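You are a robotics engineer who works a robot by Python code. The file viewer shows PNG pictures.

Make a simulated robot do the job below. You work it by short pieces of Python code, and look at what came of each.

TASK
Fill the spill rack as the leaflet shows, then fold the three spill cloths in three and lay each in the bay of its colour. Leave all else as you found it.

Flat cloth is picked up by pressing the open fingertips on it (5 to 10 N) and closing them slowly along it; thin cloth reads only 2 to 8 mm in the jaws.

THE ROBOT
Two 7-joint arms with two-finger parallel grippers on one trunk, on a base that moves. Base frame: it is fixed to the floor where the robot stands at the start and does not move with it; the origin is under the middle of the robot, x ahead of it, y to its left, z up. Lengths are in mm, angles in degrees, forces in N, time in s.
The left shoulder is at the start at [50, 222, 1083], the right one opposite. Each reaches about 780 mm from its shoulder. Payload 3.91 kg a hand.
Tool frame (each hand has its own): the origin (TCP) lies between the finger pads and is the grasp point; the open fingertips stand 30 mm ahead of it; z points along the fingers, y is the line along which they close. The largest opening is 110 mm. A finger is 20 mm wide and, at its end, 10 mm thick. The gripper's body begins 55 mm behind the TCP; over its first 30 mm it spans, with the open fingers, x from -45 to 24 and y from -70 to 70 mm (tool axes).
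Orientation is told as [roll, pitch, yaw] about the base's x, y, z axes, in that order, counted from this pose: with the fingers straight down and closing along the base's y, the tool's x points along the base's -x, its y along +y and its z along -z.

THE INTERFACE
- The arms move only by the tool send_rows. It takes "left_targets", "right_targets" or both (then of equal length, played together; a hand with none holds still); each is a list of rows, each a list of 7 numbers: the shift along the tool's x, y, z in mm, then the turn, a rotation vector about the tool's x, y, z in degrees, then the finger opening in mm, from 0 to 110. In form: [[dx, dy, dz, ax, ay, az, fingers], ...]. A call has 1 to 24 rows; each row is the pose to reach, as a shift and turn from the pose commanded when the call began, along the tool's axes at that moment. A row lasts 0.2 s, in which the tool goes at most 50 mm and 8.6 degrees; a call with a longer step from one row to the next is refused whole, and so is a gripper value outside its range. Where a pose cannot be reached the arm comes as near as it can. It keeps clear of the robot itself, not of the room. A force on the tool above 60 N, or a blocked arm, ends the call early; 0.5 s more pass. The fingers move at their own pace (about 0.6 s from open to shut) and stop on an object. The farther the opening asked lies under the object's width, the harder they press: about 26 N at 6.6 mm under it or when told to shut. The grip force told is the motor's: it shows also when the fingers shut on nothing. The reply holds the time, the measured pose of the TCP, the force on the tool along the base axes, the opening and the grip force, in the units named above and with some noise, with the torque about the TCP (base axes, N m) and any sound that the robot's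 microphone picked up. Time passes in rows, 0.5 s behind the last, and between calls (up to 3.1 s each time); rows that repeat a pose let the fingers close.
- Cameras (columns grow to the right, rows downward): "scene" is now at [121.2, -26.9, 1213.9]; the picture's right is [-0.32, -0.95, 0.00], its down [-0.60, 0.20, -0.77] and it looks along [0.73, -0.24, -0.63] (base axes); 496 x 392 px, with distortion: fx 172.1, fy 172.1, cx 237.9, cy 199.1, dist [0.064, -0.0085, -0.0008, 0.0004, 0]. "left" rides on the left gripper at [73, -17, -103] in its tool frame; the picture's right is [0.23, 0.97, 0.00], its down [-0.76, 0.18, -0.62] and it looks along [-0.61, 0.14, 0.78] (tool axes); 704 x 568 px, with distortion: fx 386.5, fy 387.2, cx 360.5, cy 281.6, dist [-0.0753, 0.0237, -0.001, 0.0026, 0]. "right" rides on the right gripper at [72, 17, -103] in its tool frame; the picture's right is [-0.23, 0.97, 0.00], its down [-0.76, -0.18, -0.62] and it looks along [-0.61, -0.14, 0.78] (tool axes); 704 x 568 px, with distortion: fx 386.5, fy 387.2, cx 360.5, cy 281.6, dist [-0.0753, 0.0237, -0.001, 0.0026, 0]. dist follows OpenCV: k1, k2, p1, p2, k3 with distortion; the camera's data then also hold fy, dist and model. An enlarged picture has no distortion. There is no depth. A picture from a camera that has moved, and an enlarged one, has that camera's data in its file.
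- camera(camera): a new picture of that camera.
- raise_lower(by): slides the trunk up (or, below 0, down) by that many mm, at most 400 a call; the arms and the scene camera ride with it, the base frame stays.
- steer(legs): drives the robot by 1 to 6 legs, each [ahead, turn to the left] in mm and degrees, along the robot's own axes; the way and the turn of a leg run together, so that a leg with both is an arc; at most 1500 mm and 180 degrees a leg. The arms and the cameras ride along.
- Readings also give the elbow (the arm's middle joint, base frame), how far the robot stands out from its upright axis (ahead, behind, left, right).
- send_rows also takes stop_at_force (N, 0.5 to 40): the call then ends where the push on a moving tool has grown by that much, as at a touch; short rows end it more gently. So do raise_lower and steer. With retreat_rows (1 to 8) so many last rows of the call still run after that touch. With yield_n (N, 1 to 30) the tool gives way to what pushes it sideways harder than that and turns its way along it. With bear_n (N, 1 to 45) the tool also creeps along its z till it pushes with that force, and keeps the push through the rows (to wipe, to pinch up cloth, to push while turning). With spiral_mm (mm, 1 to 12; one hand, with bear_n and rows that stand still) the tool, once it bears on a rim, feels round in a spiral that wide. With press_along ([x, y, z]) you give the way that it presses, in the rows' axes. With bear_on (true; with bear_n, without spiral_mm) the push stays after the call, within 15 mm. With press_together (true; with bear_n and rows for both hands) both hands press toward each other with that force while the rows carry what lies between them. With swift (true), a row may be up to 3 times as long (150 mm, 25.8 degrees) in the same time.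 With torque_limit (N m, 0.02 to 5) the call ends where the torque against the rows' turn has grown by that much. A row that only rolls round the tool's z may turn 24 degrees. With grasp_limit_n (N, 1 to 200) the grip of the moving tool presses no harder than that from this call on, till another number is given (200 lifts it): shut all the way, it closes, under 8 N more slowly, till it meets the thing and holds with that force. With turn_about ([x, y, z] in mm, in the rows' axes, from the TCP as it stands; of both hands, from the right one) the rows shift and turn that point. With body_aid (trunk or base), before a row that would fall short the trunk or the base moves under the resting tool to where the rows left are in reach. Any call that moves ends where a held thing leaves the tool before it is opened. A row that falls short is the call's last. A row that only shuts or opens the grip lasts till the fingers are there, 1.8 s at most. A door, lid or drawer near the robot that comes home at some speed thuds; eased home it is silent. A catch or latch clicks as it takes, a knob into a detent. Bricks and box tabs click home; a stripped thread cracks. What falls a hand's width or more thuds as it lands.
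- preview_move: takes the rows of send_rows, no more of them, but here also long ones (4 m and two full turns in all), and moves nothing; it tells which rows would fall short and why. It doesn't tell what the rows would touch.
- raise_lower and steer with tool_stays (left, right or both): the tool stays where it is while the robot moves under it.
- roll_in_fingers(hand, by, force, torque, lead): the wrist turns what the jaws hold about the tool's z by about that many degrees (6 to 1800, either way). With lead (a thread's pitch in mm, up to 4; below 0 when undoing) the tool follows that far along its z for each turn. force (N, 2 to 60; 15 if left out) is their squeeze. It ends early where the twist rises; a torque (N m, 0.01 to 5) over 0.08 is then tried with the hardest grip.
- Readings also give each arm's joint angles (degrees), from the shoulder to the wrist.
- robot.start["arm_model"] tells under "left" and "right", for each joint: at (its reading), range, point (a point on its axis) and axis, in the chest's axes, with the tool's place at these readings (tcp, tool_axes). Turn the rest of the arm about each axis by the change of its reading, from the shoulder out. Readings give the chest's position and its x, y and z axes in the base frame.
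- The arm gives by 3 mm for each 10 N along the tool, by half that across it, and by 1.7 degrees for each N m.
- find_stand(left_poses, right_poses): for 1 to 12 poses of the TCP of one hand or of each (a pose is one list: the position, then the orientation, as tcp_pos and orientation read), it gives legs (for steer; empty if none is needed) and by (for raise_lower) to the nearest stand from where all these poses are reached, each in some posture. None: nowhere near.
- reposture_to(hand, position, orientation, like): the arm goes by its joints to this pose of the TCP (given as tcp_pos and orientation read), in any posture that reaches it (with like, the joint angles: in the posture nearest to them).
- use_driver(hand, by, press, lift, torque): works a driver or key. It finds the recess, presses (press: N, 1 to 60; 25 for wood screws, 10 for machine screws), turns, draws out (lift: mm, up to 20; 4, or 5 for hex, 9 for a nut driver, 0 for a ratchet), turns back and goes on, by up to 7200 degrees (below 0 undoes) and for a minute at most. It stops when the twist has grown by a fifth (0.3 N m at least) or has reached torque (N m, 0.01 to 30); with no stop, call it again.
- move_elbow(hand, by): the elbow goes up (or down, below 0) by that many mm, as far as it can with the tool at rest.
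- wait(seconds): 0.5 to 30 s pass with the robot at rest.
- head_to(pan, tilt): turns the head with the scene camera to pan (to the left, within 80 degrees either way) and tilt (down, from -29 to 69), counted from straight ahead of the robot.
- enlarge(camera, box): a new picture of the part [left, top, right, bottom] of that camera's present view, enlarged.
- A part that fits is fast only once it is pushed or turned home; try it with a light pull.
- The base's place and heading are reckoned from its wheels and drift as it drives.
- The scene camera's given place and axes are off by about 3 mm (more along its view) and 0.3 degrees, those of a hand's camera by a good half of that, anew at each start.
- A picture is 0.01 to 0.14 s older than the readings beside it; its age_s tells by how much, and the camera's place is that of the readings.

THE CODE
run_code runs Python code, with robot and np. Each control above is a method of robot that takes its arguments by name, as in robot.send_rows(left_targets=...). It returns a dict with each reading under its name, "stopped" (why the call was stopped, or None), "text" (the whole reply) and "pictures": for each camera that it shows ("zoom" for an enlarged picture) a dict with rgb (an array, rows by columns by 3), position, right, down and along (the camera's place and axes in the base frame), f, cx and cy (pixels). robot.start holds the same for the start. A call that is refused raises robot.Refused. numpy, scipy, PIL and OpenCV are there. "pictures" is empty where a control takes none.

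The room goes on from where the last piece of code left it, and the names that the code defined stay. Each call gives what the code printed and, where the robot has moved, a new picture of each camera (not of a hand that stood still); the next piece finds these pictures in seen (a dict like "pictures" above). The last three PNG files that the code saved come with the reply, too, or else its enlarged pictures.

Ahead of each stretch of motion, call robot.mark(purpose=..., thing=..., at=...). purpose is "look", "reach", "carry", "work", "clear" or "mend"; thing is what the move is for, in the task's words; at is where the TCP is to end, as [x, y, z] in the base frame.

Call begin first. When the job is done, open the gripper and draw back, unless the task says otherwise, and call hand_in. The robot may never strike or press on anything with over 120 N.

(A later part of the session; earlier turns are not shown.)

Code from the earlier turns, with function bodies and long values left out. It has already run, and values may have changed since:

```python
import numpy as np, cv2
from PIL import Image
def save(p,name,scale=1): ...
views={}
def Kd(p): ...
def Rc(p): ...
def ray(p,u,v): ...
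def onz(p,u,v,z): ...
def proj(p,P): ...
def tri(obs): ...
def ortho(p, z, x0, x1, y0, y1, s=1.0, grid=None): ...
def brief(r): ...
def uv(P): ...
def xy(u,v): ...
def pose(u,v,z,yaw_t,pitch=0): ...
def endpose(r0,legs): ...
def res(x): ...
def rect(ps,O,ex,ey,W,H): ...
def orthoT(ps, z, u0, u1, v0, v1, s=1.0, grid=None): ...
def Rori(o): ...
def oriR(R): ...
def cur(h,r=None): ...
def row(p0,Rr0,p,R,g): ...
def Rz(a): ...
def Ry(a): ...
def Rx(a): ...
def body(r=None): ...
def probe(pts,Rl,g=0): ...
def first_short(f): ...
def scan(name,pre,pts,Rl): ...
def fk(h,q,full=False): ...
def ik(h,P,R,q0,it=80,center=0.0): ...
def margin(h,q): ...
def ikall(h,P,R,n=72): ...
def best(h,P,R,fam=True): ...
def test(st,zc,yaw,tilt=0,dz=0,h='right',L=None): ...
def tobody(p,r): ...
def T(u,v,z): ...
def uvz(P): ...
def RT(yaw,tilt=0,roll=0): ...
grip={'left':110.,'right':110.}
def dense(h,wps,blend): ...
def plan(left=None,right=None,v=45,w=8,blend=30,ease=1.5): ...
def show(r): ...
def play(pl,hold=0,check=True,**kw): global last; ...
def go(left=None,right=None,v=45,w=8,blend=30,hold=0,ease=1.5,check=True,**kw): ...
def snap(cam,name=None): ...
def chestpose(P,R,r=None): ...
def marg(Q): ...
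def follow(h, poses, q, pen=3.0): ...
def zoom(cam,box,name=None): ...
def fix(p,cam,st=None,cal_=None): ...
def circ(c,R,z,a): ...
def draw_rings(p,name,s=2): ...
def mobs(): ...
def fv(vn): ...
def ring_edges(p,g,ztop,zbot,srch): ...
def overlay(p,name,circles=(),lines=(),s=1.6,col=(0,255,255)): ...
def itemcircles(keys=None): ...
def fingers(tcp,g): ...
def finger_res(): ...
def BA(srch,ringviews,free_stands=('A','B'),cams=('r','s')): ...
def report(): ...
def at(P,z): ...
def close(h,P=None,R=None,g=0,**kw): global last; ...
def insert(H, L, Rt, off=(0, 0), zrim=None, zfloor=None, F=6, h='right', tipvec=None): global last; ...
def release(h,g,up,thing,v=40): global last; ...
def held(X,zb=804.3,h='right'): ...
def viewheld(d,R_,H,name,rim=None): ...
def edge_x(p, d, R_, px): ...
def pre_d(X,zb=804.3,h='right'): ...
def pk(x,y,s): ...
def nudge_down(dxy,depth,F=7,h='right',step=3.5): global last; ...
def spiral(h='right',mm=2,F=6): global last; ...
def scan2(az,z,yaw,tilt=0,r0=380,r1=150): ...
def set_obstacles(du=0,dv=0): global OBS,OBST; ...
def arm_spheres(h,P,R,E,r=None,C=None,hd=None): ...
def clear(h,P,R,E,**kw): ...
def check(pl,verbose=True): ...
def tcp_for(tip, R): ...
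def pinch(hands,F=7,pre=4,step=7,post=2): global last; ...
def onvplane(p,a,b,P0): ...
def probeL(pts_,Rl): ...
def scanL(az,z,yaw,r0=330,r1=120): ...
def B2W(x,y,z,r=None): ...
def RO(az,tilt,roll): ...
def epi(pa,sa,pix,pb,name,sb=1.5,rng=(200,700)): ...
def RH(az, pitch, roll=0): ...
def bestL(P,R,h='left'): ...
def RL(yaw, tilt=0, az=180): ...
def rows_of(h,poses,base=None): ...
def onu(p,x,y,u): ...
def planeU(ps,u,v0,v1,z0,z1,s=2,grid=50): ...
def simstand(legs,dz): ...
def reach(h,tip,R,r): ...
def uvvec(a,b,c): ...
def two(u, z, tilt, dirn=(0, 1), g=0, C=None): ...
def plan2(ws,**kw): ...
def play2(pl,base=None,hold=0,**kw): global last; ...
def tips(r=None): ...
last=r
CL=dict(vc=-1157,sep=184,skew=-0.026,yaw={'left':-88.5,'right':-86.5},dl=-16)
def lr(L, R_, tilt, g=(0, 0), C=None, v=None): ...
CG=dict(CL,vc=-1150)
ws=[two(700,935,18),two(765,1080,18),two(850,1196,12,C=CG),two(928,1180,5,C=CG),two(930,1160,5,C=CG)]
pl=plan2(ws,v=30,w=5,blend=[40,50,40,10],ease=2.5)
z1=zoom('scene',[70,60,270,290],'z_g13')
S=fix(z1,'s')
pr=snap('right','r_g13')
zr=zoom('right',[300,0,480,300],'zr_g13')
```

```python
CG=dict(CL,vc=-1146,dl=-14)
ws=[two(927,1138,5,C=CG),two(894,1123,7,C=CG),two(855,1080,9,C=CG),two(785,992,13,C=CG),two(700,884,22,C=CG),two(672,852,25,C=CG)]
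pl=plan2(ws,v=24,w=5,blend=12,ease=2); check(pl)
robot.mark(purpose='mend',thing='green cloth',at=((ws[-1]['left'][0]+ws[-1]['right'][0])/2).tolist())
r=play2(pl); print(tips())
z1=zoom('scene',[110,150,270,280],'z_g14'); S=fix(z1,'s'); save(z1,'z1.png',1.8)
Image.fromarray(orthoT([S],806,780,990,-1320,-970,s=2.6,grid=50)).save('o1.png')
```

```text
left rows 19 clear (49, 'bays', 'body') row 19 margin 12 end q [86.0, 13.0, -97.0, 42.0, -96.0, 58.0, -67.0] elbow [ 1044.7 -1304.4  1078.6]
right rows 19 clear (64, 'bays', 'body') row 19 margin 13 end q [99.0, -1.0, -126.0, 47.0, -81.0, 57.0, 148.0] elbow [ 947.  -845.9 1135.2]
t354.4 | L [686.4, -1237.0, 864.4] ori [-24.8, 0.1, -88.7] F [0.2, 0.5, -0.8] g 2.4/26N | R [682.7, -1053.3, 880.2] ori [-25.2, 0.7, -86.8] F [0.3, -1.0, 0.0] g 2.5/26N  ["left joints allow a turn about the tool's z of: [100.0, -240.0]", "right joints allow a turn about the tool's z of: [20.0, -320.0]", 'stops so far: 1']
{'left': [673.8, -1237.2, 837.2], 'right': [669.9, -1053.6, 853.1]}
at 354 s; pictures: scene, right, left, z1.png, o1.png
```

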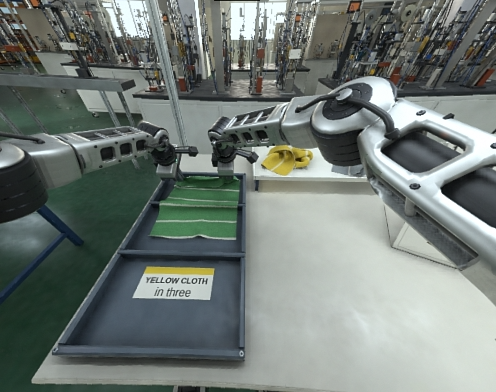

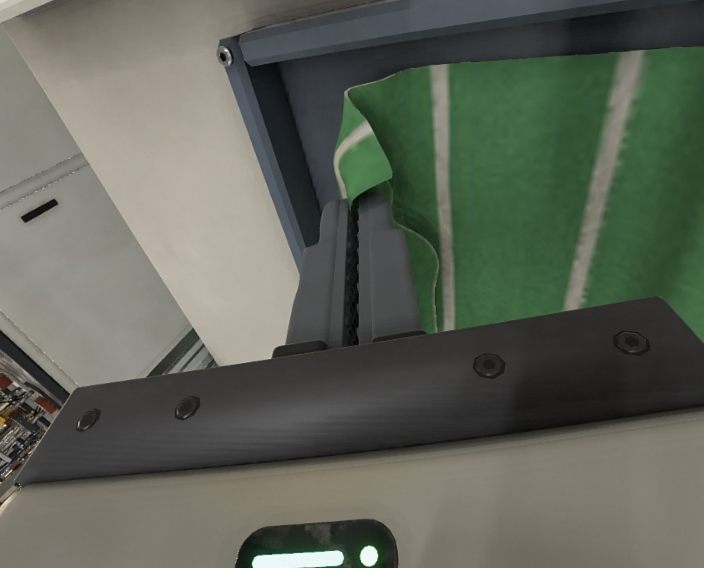

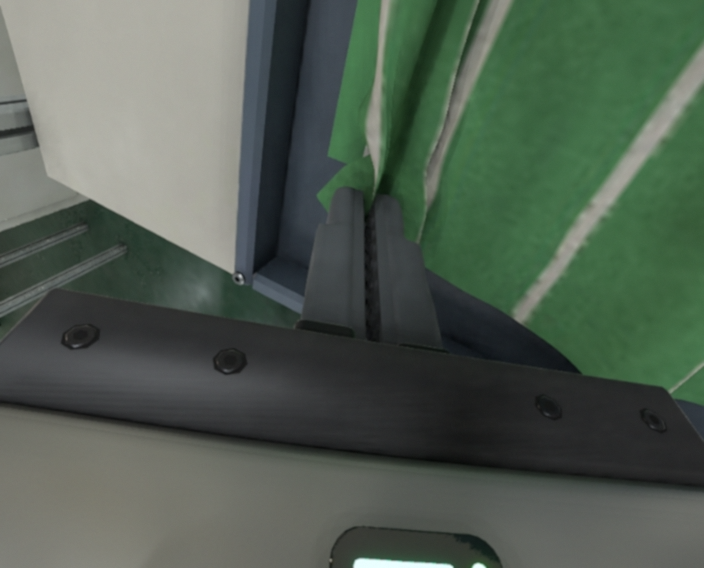

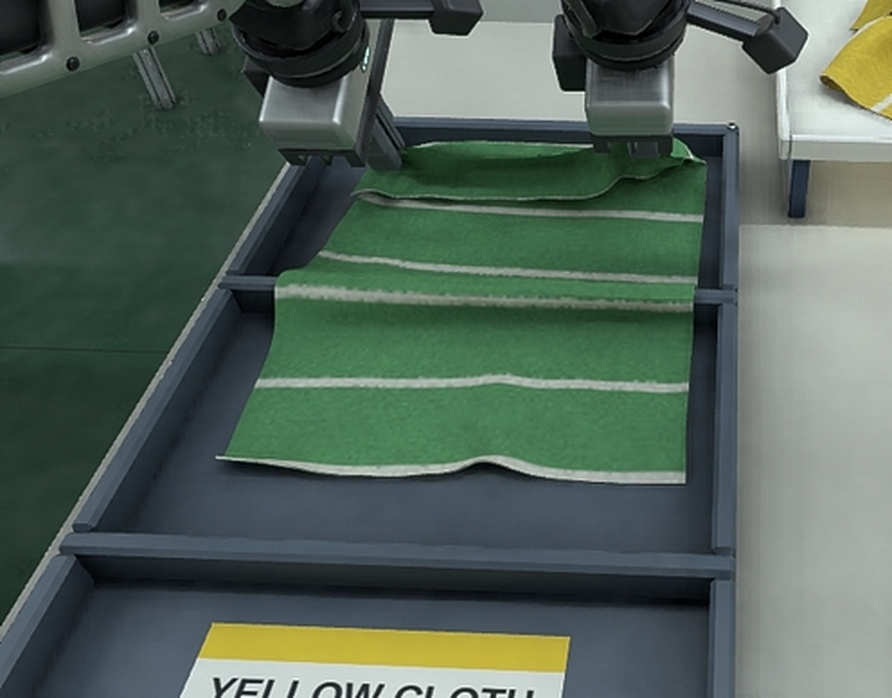

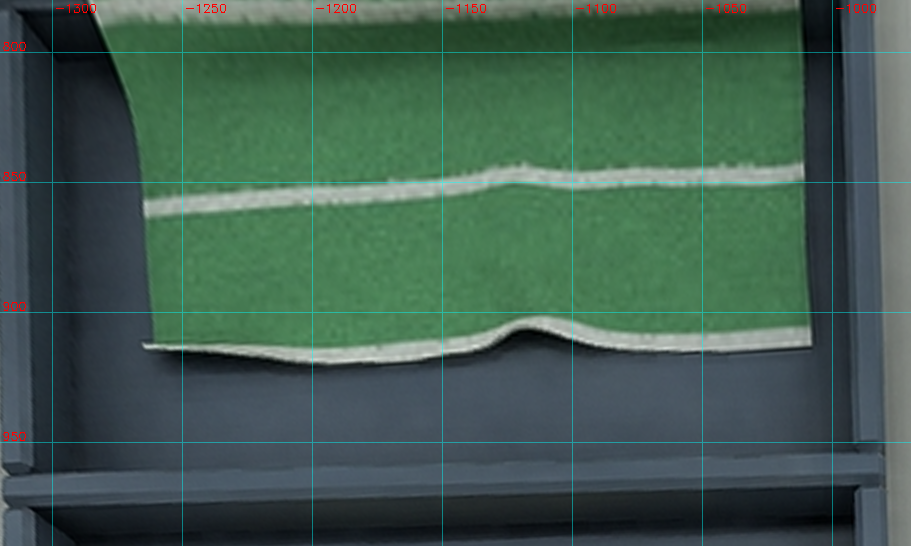

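```python
RLl=RL(-85.5,0); RLr=RL(-87.5,0)
tl_=T(901,-1246,842+30); tr_=T(892,-1023,842+30)
robot.mark(purpose='mend',thing='green cloth',at=((tl_+tr_)/2).tolist())
pre={h:[(cur(h)[0]+[0,0,1],cur(h)[1],28)] for h in ('left','right')}
for h in pre: grip[h]=28
up={h:cur(h)[0]+uvvec(18,0,42) for h in pre}
pl=plan(left=[(up['left'],RL(-88,22),28),(T(830,-1244,915),RL(-86,6),28),(tl_,RLl,28)],right=[(up['right'],RL(-87,22),28),(T(825,-1032,915),RL(-87,6),28),(tr_,RLr,28)],v=32,w=6,blend=35,ease=1.5)
check(pl); pl={h:pre[h]*2+pl[h] for h in pl}
r=play2(pl); print(tips())
z1=zoom('scene',[110,150,270,280],'z_g15'); S=fix(z1,'s'); save(z1,'z1.png',1.8)
a=orthoT([fix(snap('left','l_g15'),'l')],806,840,960,-1300,-1180,s=5,grid=10); b=orthoT([fix(snap('right','r_g15'),'r')],806,840,960,-1090,-970,s=5,grid=10)
Image.fromarray(np.hstack([a,b])).save('o1.png')
```

```text
left rows 9 clear (63, 'bays', 'body') row 1 margin 34 end q [101.0, 38.0, -113.0, 95.0, -82.0, 73.0, -44.0] elbow [ 1120.5 -1415.7  1142. ]
right rows 9 clear (79, 'bays', 'body') row 1 margin 4 end q [112.0, 12.0, -126.0, 94.0, -68.0, 60.0, 168.0] elbow [ 950.9 -776.8 1200.7]
t357.5 | L [902.8, -1243.9, 872.3] ori [-0.1, 0.3, -85.4] F [0.2, 0.6, 0.0] g 28.6/0N | R [892.9, -1021.4, 873.4] ori [0.2, -0.3, -87.6] F [-0.1, -0.8, 0.2] g 28.2/0N  ["left joints allow a turn about the tool's z of: [130.0, -220.0]", "right joints allow a turn about the tool's z of: [20.0, -340.0]", 'stops so far: 1']
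{'left': [902.7, -1243.7, 842.3], 'right': [893.0, -1021.5, 843.4]}
at 358 s; pictures: scene, right, left, z1.png, o1.png
```

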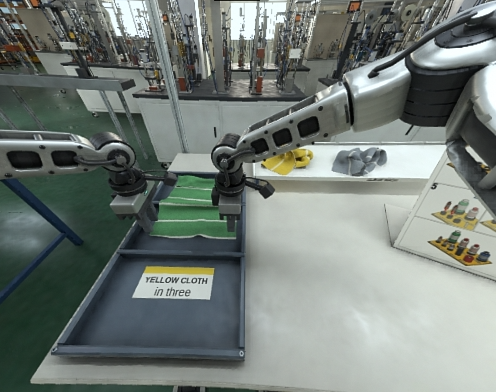

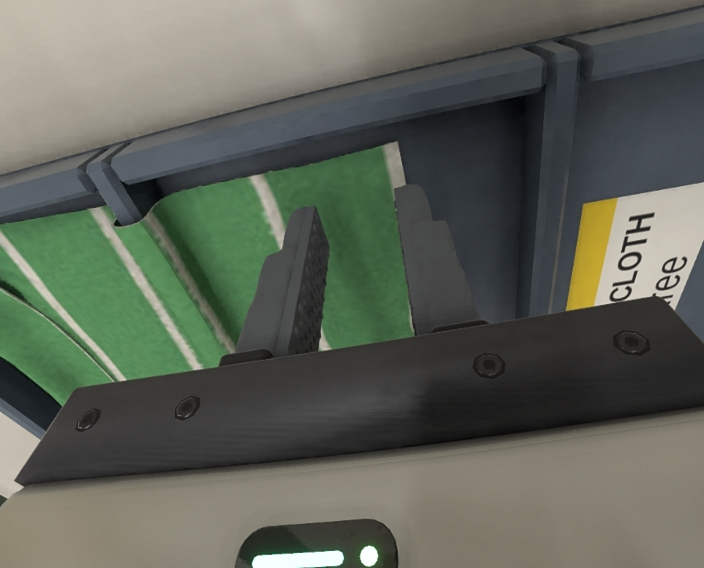

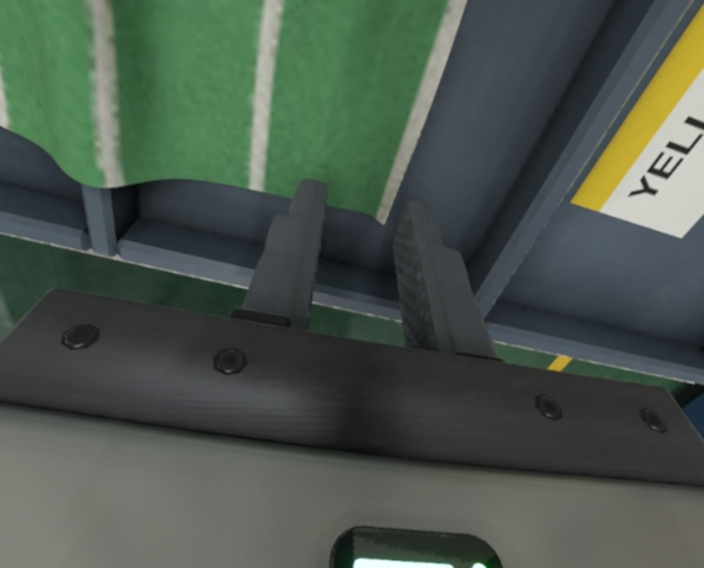

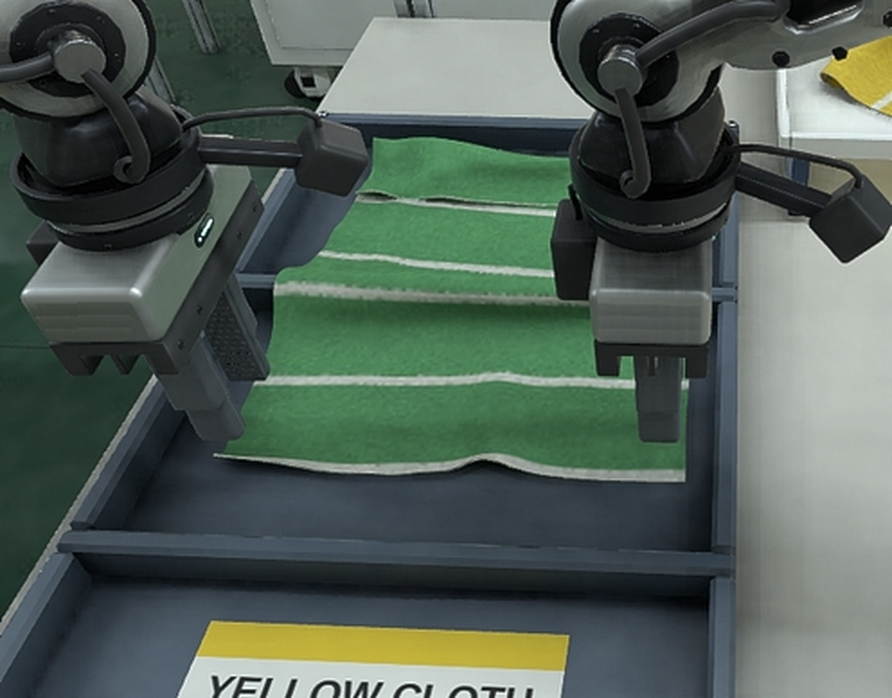

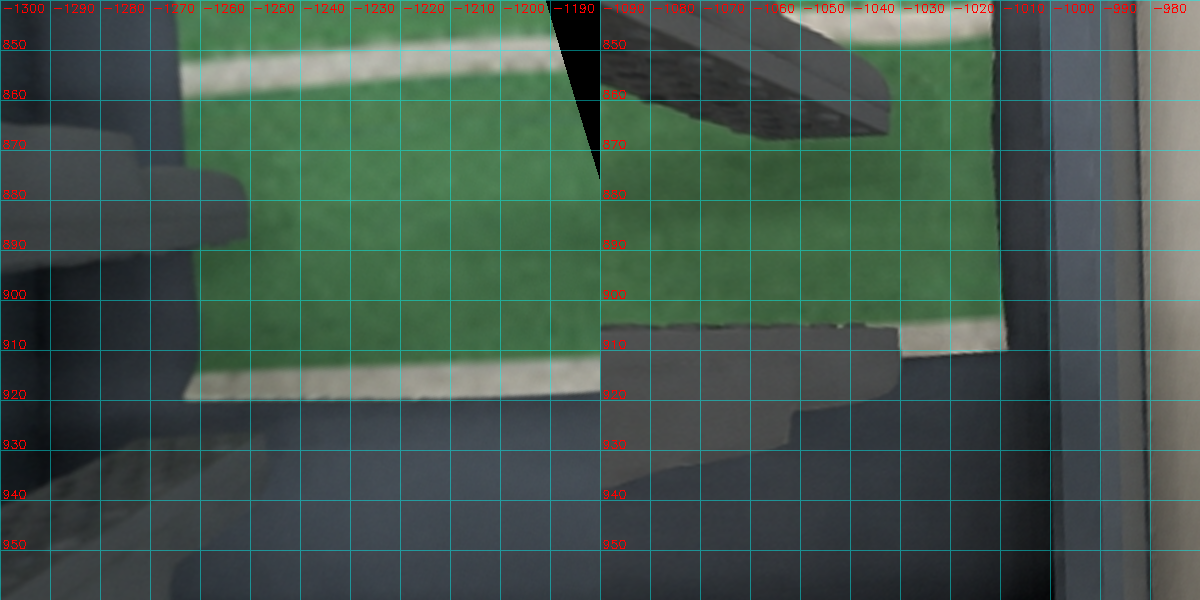

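```python
tl_=T(900,-1247,809.5+30); tr_=T(890,-1023,809.5+30)
robot.mark(purpose='reach',thing='green cloth',at=((tl_+tr_)/2).tolist())
r=go(left=[(tl_,RLl,28)],right=[(tr_,RLr,28)],v=14,ease=1); print(tips())
r=pinch(['left','right'],F=7,pre=2,step=7,post=3); print(tips())
z1=zoom('scene',[130,200,260,270],'z_g16'); S=fix(z1,'s'); save(z1,'z1.png',1.8)
zl=zoom('left',[280,110,470,260],'zl'); zr=zoom('right',[260,110,450,260],'zr'); Image.fromarray(np.hstack([zl['rgb'],zr['rgb']])).save('z2.png')
```

```text
t358.7 | L [898.0, -1248.9, 837.8] ori [0.0, -0.3, -85.6] F [1.5, -0.6, 0.7] g 28.6/0N | R [888.1, -1025.3, 840.0] ori [0.0, 0.2, -87.7] F [0.5, 0.1, 0.0] g 28.2/0N  ["left joints allow a turn about the tool's z of: [120.0, -220.0]", "right joints allow a turn about the tool's z of: [10.0, -340.0]", 'stops so far: 1']
{'left': [898.0, -1249.1, 807.8], 'right': [888.1, -1025.2, 810.0]}
t366.1 | L [898.8, -1246.8, 835.2] ori [-0.4, 0.0, -85.6] F [1.5, 0.7, 6.5] g 2.2/19N | R [888.6, -1024.7, 835.9] ori [-0.1, -0.1, -87.4] F [0.2, 0.4, 8.0] g 0.0/7N  ["left joints allow a turn about the tool's z of: [120.0, -220.0]", "right joints allow a turn about the tool's z of: [10.0, -340.0]", 'stops so far: 1']
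{'left': [898.6, -1246.8, 805.2], 'right': [888.6, -1024.8, 805.9]}
at 366 s; pictures: scene, right, left, z1.png, z2.png
```

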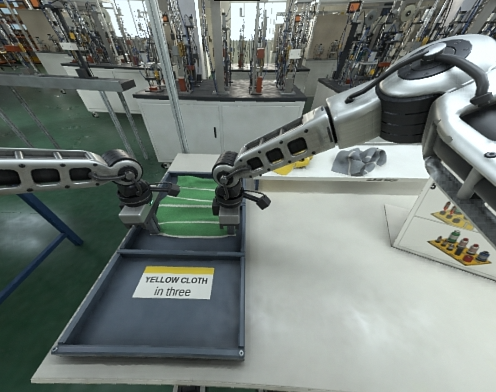

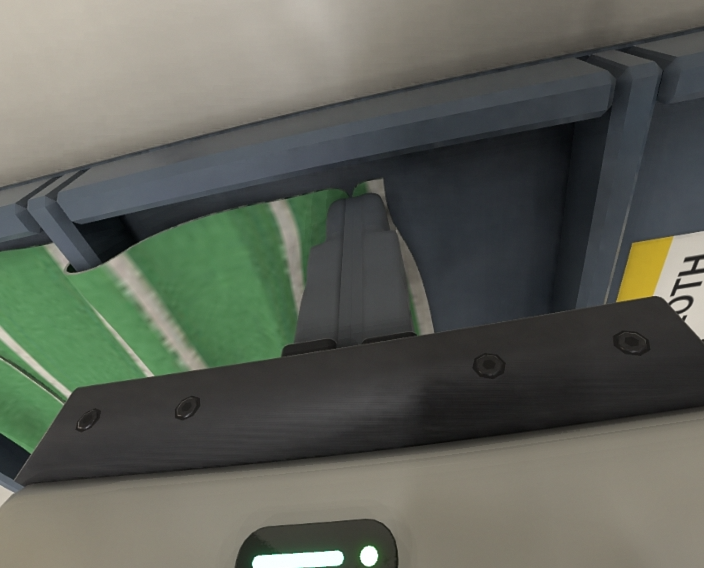

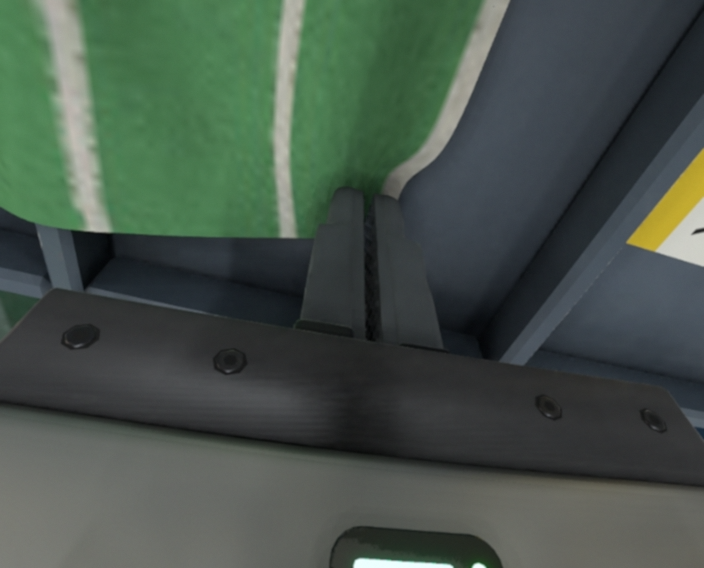

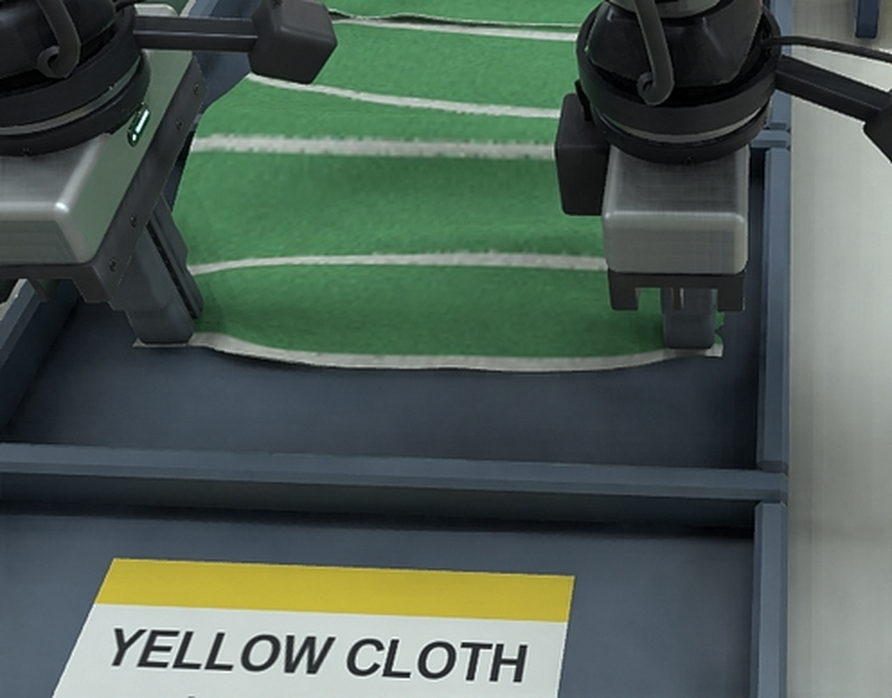

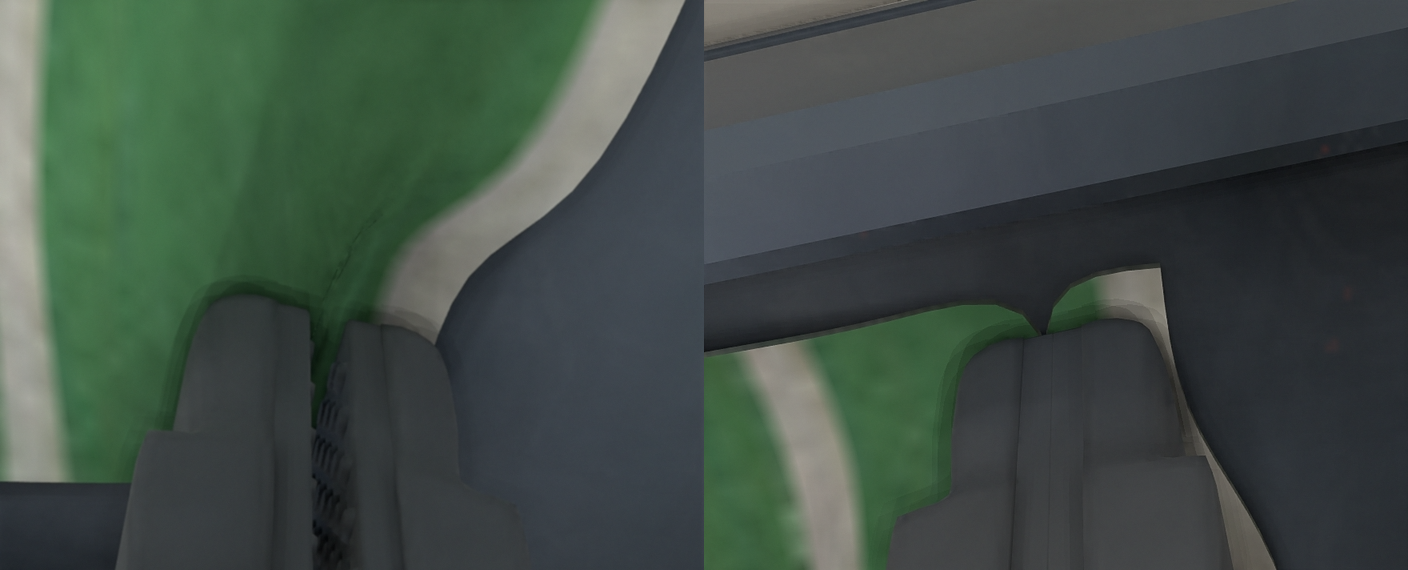

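```python
wl=cur('left'); wr=cur('right')
robot.mark(purpose='carry',thing='green cloth',at=((wl[0]+wr[0])/2+[0,0,25]).tolist())
pl=plan(left=[(wl[0]+uvvec(-6,0,26),wl[1],0)],right=[(wr[0]+uvvec(-6,0,26),wr[1],0)],v=12,ease=1)
pl={h:[(cur(h)[0],cur(h)[1],0)]+p for h,p in pl.items()}
r=play2(pl); print(tips())
z1=zoom('scene',[130,190,260,270],'z_g17'); S=fix(z1,'s'); save(z1,'z1.png',1.8)
```

```text
t367.6 | L [892.0, -1246.2, 858.1] ori [-0.3, 0.0, -85.5] F [0.5, -0.2, -0.3] g 2.3/18N | R [882.1, -1023.3, 858.4] ori [0.1, -0.1, -87.3] F [0.0, -0.4, -0.5] g 0.0/6N  ["left joints allow a turn about the tool's z of: [120.0, -220.0]", "right joints allow a turn about the tool's z of: [20.0, -340.0]", 'stops so far: 1']
{'left': [891.9, -1246.2, 828.1], 'right': [882.1, -1023.4, 828.4]}
at 368 s; pictures: scene, right, left, z1.png
```

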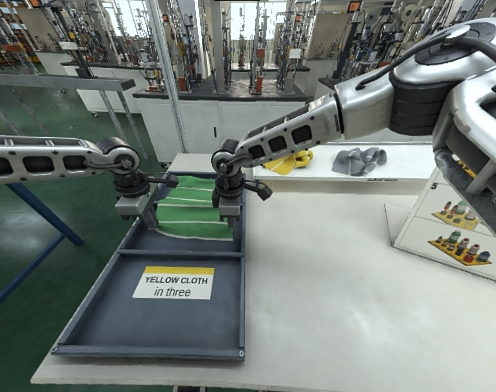

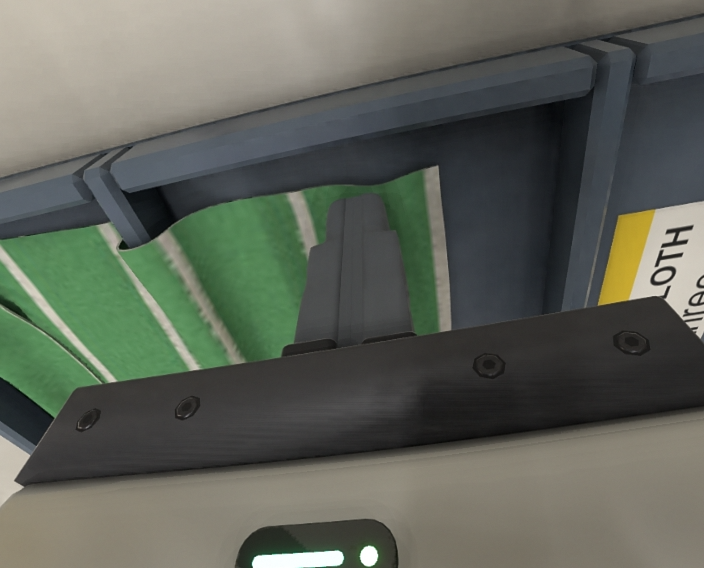

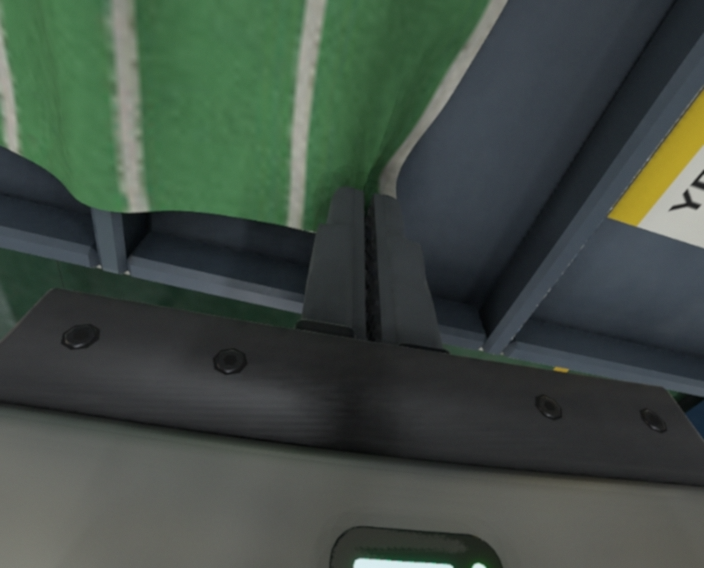

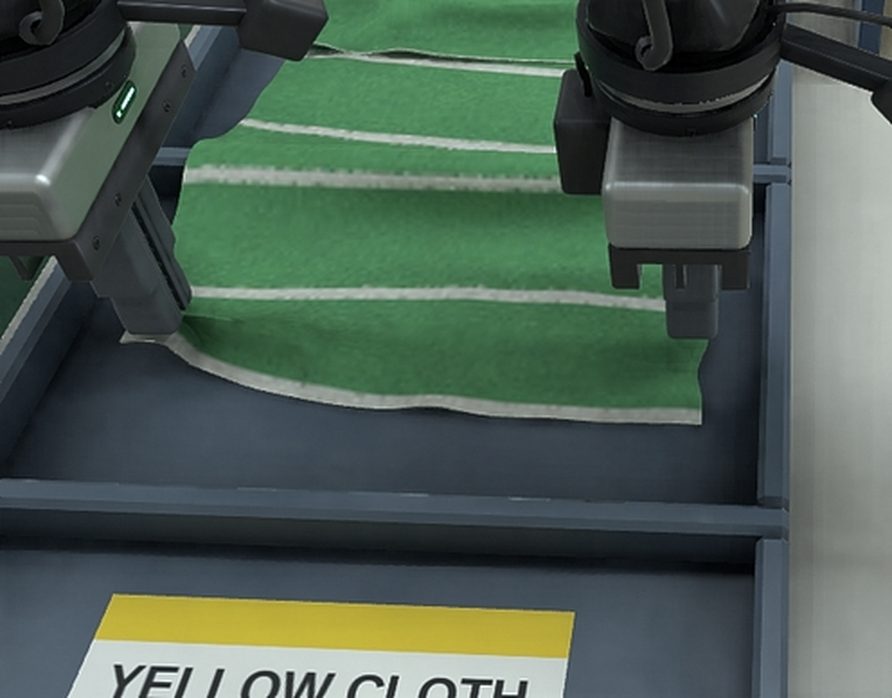

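```python
b=orthoT([fix(snap('right','r_g17'),'r')],806,840,960,-1090,-970,s=5,grid=10); c=orthoT([S],806,840,960,-1090,-970,s=5,grid=10)
Image.fromarray(np.hstack([b,c])).save('o1.png')
zl=zoom('left',[280,110,470,260],'zl'); zr=zoom('right',[260,110,470,270],'zr'); save(zl,'zl.png'); save(zr,'zr.png')
```

```text
at 368 s; pictures: o1.png, zl.png, zr.png
```

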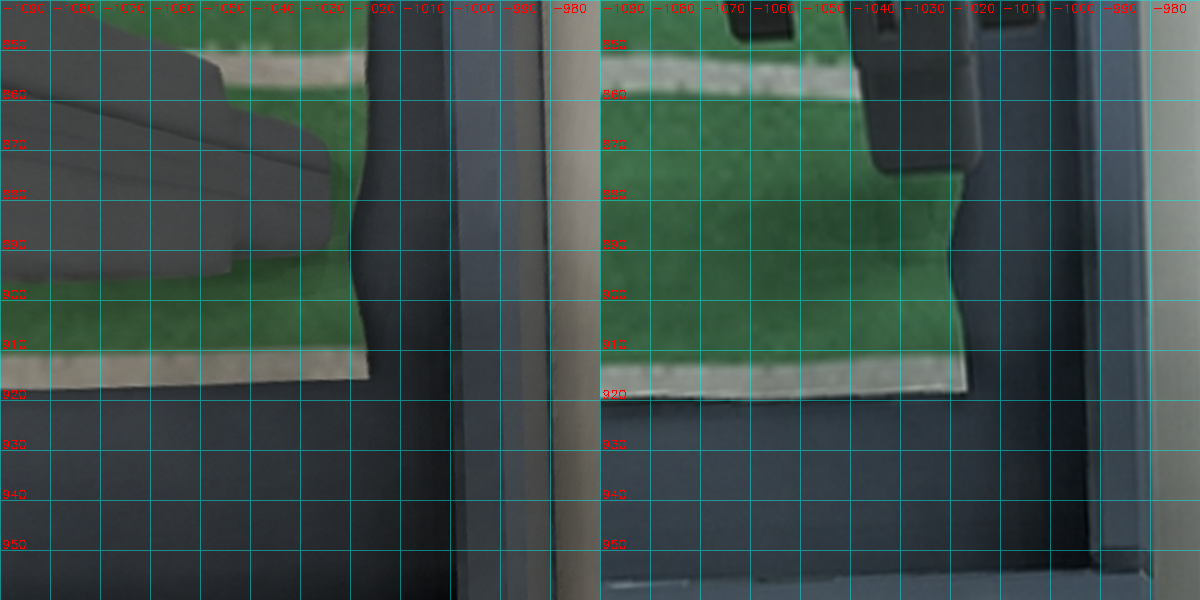

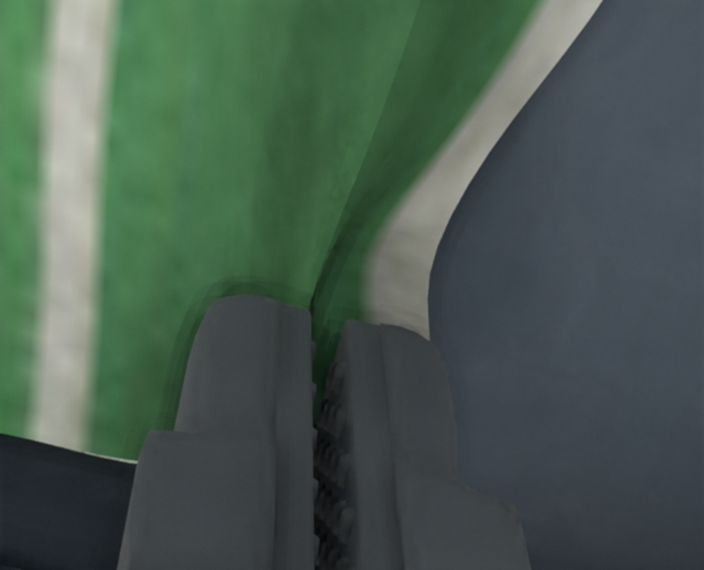

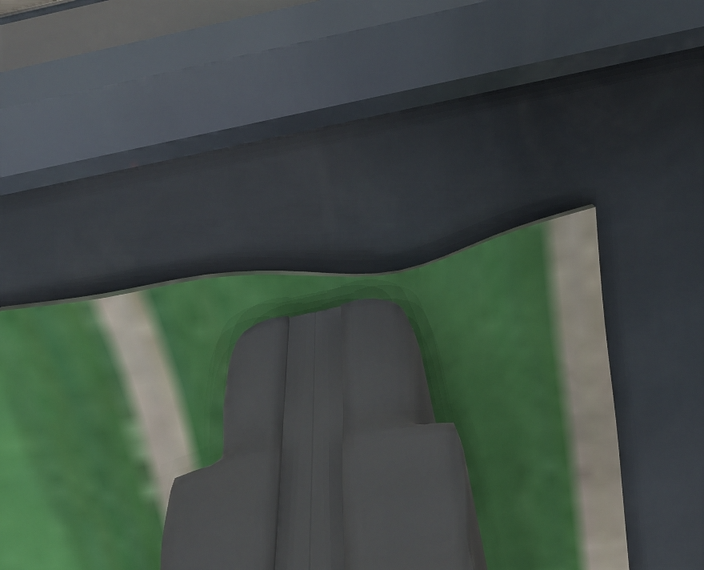

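```python
RLr=RL(-88,0); tr_=T(891,-1021,809.5+30)
robot.mark(purpose='mend',thing='green cloth',at=tr_.tolist())
r=go(right=[(T(889,-1021.5,853),RLr,36),(tr_,RLr,36)],v=6,ease=1,blend=4); print(tips())
r=pinch('right',F=7,pre=2,step=7,post=3); print(tips())
zr=zoom('right',[260,110,450,260],'zr'); save(zr,'zr.png')
```

```text
t369.1 | L [891.9, -1246.2, 857.9] ori [-0.3, 0.0, -85.5] F [-0.1, 0.1, -0.1] g 2.3/19N | R [891.9, -1022.3, 839.0] ori [-0.3, 0.3, -88.3] F [-0.3, 0.2, -0.4] g 35.6/0N  ["right joints allow a turn about the tool's z of: [0.0, -340.0]", 'stops so far: 1']
{'left': [891.8, -1246.2, 827.9], 'right': [891.8, -1022.1, 809.0]}
t372.0 | L [892.2, -1246.2, 858.2] ori [-0.3, 0.0, -85.5] F [-1.4, 0.0, 0.3] g 2.3/19N | R [890.7, -1022.9, 835.0] ori [-0.5, -0.1, -88.2] F [-0.5, -0.6, 8.1] g 2.3/26N  ["right joints allow a turn about the tool's z of: [0.0, -340.0]", 'stops so far: 1']
{'left': [892.1, -1246.2, 828.2], 'right': [890.4, -1023.0, 805.0]}
at 372 s; pictures: scene, right, zr.png
```

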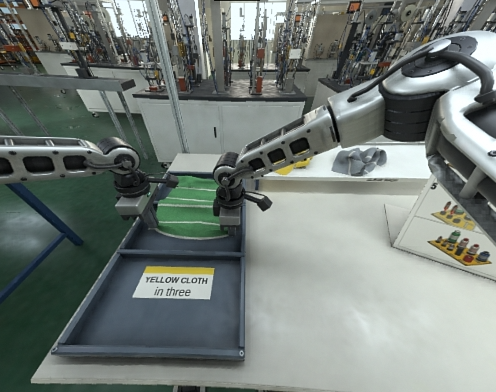

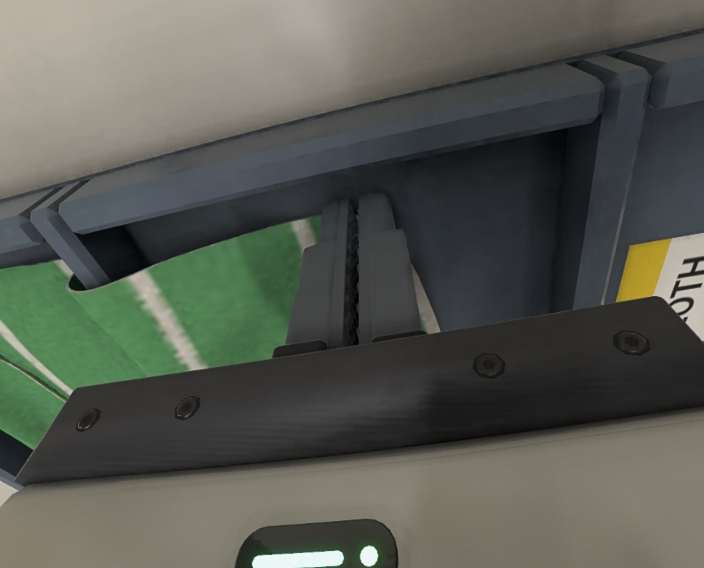

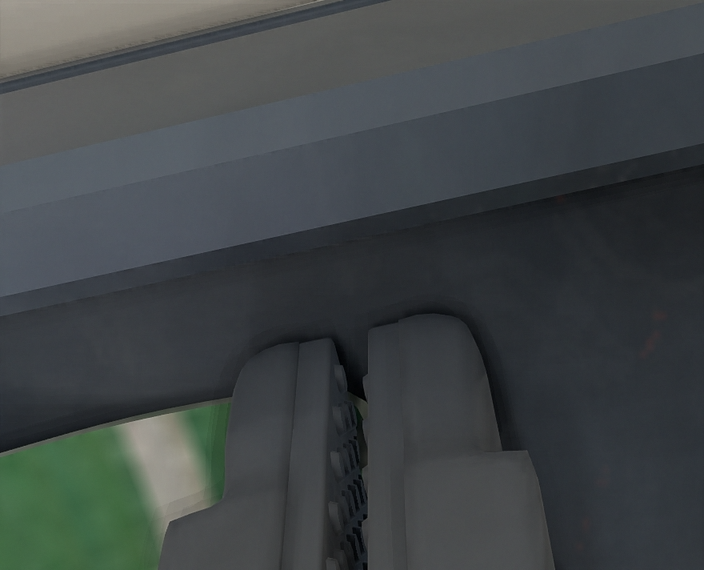

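```python
CL=dict(vc=-1141,sep=230,skew=-0.026,yaw={'left':-88.5,'right':-88.5},dl=0)
w0={'left':(cur('left')[0]+uvvec(-3,0,6),cur('left')[1],0),'right':(cur('right')[0]+uvvec(-3,1,22),cur('right')[1],0)}
ws=[w0,two(850,940,8,C=dict(CL,sep=228,vc=-1137)),two(720,1140,32),two(648,1196,50)]
pl=plan2(ws,v=30,w=5,blend=40,ease=2.5); check(pl)
robot.mark(purpose='carry',thing='green cloth',at=((ws[-1]['left'][0]+ws[-1]['right'][0])/2).tolist())
r=play2(pl,hold=1); print(tips())
```

```text
left rows 18 clear (73, 'bays', 'body') row 1 margin 34 end q [120.0, 15.0, -105.0, 42.0, -81.0, 60.0, -71.0] elbow [ 1086.6 -1308.5  1243.8]
right rows 18 clear (57, 'bays', 'body') row 1 margin 2 end q [131.0, 3.0, -122.0, 51.0, -81.0, 65.0, 145.0] elbow [1005.7 -812.3 1286.7]
t376.1 | L [673.8, -1257.4, 1213.9] ori [-49.6, -0.2, -88.6] F [0.4, 0.7, -0.3] g 2.3/18N | R [667.3, -1028.1, 1209.4] ori [-49.8, 0.5, -88.6] F [-0.3, 0.3, -0.6] g 2.3/26N  ["left joints allow a turn about the tool's z of: [100.0, -240.0]", "right joints allow a turn about the tool's z of: [30.0, -310.0]", 'stops so far: 1']
{'left': [651.0, -1258.0, 1194.5], 'right': [644.3, -1028.5, 1190.0]}
at 376 s; pictures: scene, right, left
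```

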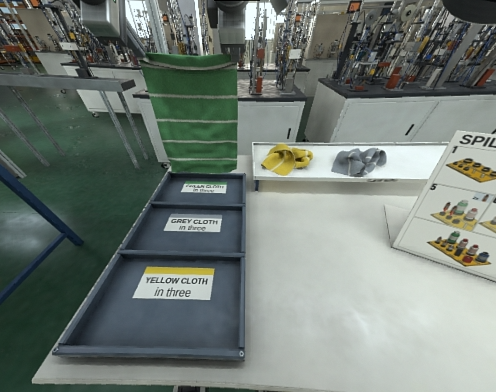

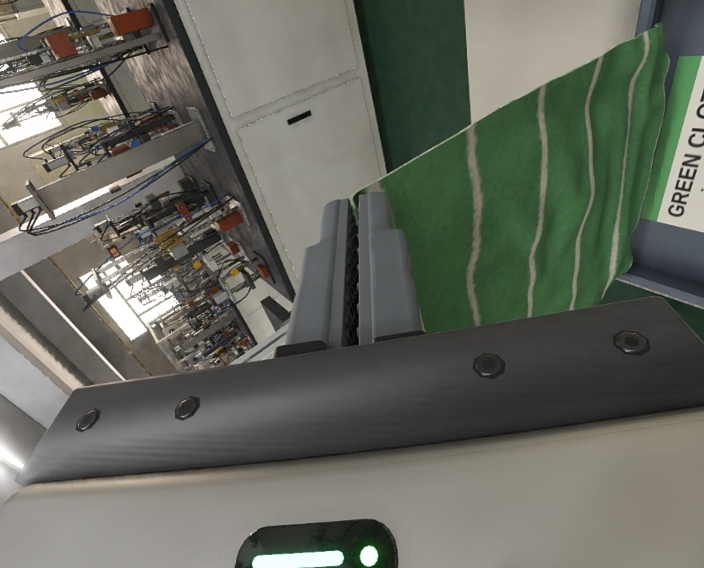

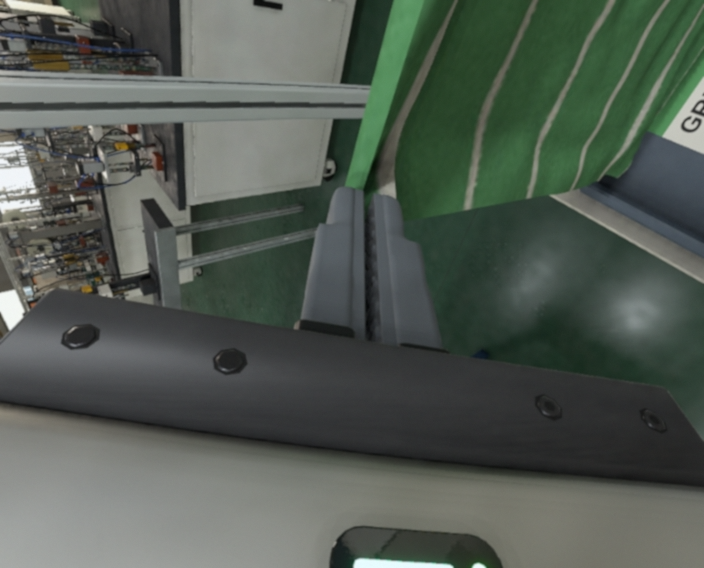

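```python
z1=zoom('scene',[120,40,270,200],'z_g18'); S=fix(z1,'s'); save(z1,'z1.png',1.6)
Image.fromarray(planeU(S,645,-1320,-980,790,1230,s=2.1)).save('p.png')
pr=snap('right','r_g18'); pl_=snap('left','l_g18'); Image.fromarray(np.hstack([pl_['rgb'],pr['rgb']])).save('lr.png')
```

```text
at 379 s; pictures: z1.png, p.png, lr.png
```

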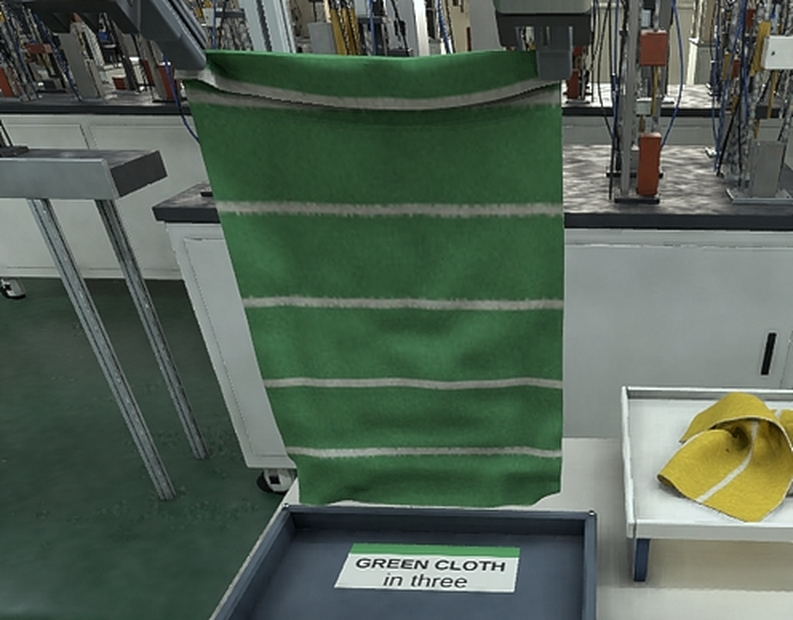

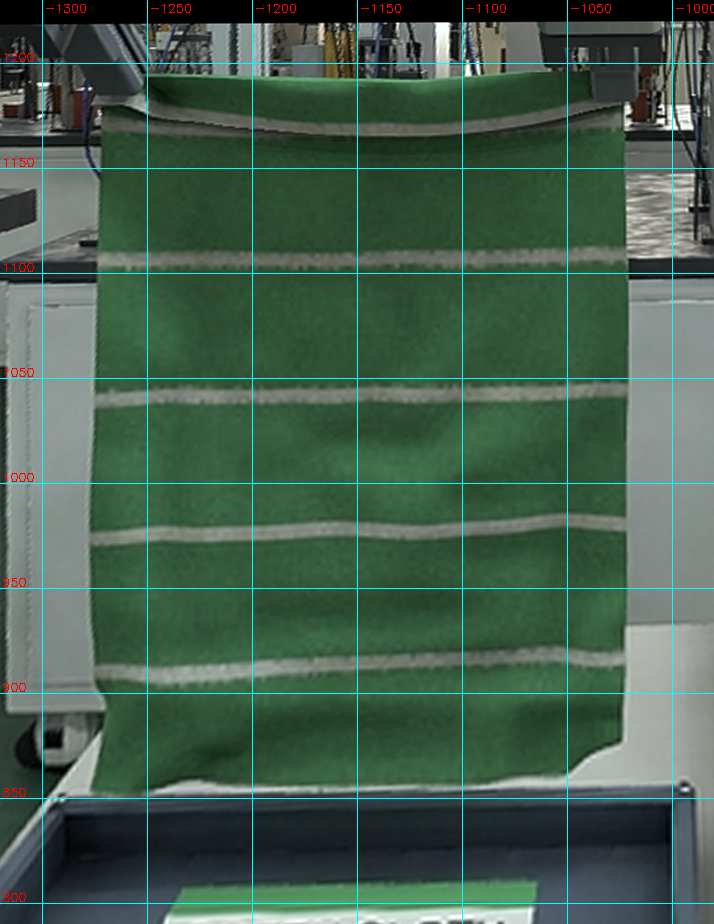

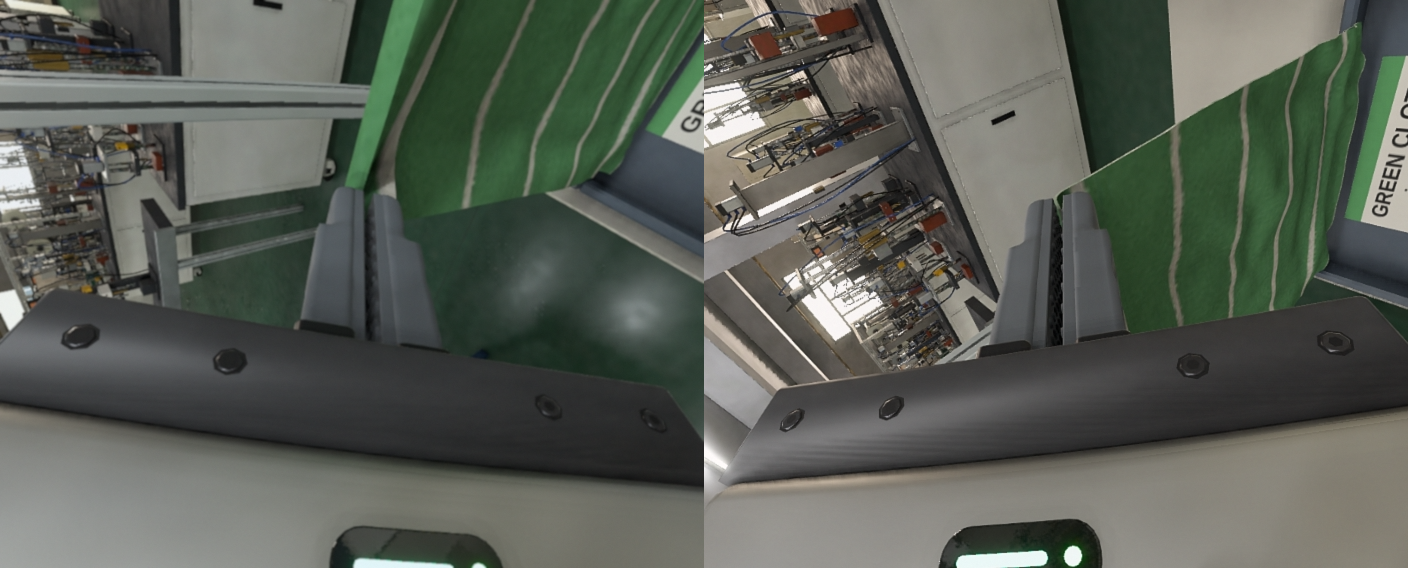

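```python
zr=zoom('right',[600,0,704,120],'zr'); save(zr,'zr.png')
z1=zoom('scene',[160,150,250,185],'z_g19'); save(z1,'z1.png',2)
S=fix(views['z_g18'],'s'); Rr_=fix(views['r_g18'],'r'); Ll_=fix(views['l_g18'],'l')
for nm,obs in [('st4 R',[(S,*pk(563,208,1.6)),(Rr_,470,127)]),('st3 R',[(S,*pk(563,304,1.6)),(Rr_,541,87)]),('st2 R',[(S,*pk(562,384,1.6)),(Rr_,601,57)]),('st1 R',[(S,*pk(561,454,1.6)),(Rr_,645,33)]),('cornerish',[(S,*pk(559,491,1.6)),(Rr_,661,23)]),('LL',[(S,*pk(300,503,1.6)),(Rr_,629,270)]),('st2 L',[(S,*pk(264,383,1.6)),(Ll_,573,188)]),('st3 L',[(S,*pk(243,302,1.6)),(Ll_,529,197)]),('st4 L',[(S,*pk(217,207,1.6)),(Ll_,467,208)])]:
    X,e=tri(obs); print(nm,uvz(X),e)
```

```text
st4 R [  633.7 -1022.6  1107.4] [0.0, 0.0]
st3 R [  633.3 -1022.9  1041.1] [0.4, 0.4]
st2 R [  638.3 -1022.9   978.2] [0.0, 0.0]
st1 R [  639.4 -1023.6   913.3] [0.1, 0.1]
cornerish [  635.4 -1025.7   872.1] [0.2, 0.2]
LL [  657.5 -1269.    861.4] [1.0, 1.0]
st2 L [  656.5 -1270.6   979.1] [0.2, 0.2]
st3 L [  651.7 -1271.3  1042.3] [0.3, 0.3]
st4 L [  646.  -1272.4  1106.3] [0.1, 0.1]
at 379 s; pictures: zr.png, z1.png
```

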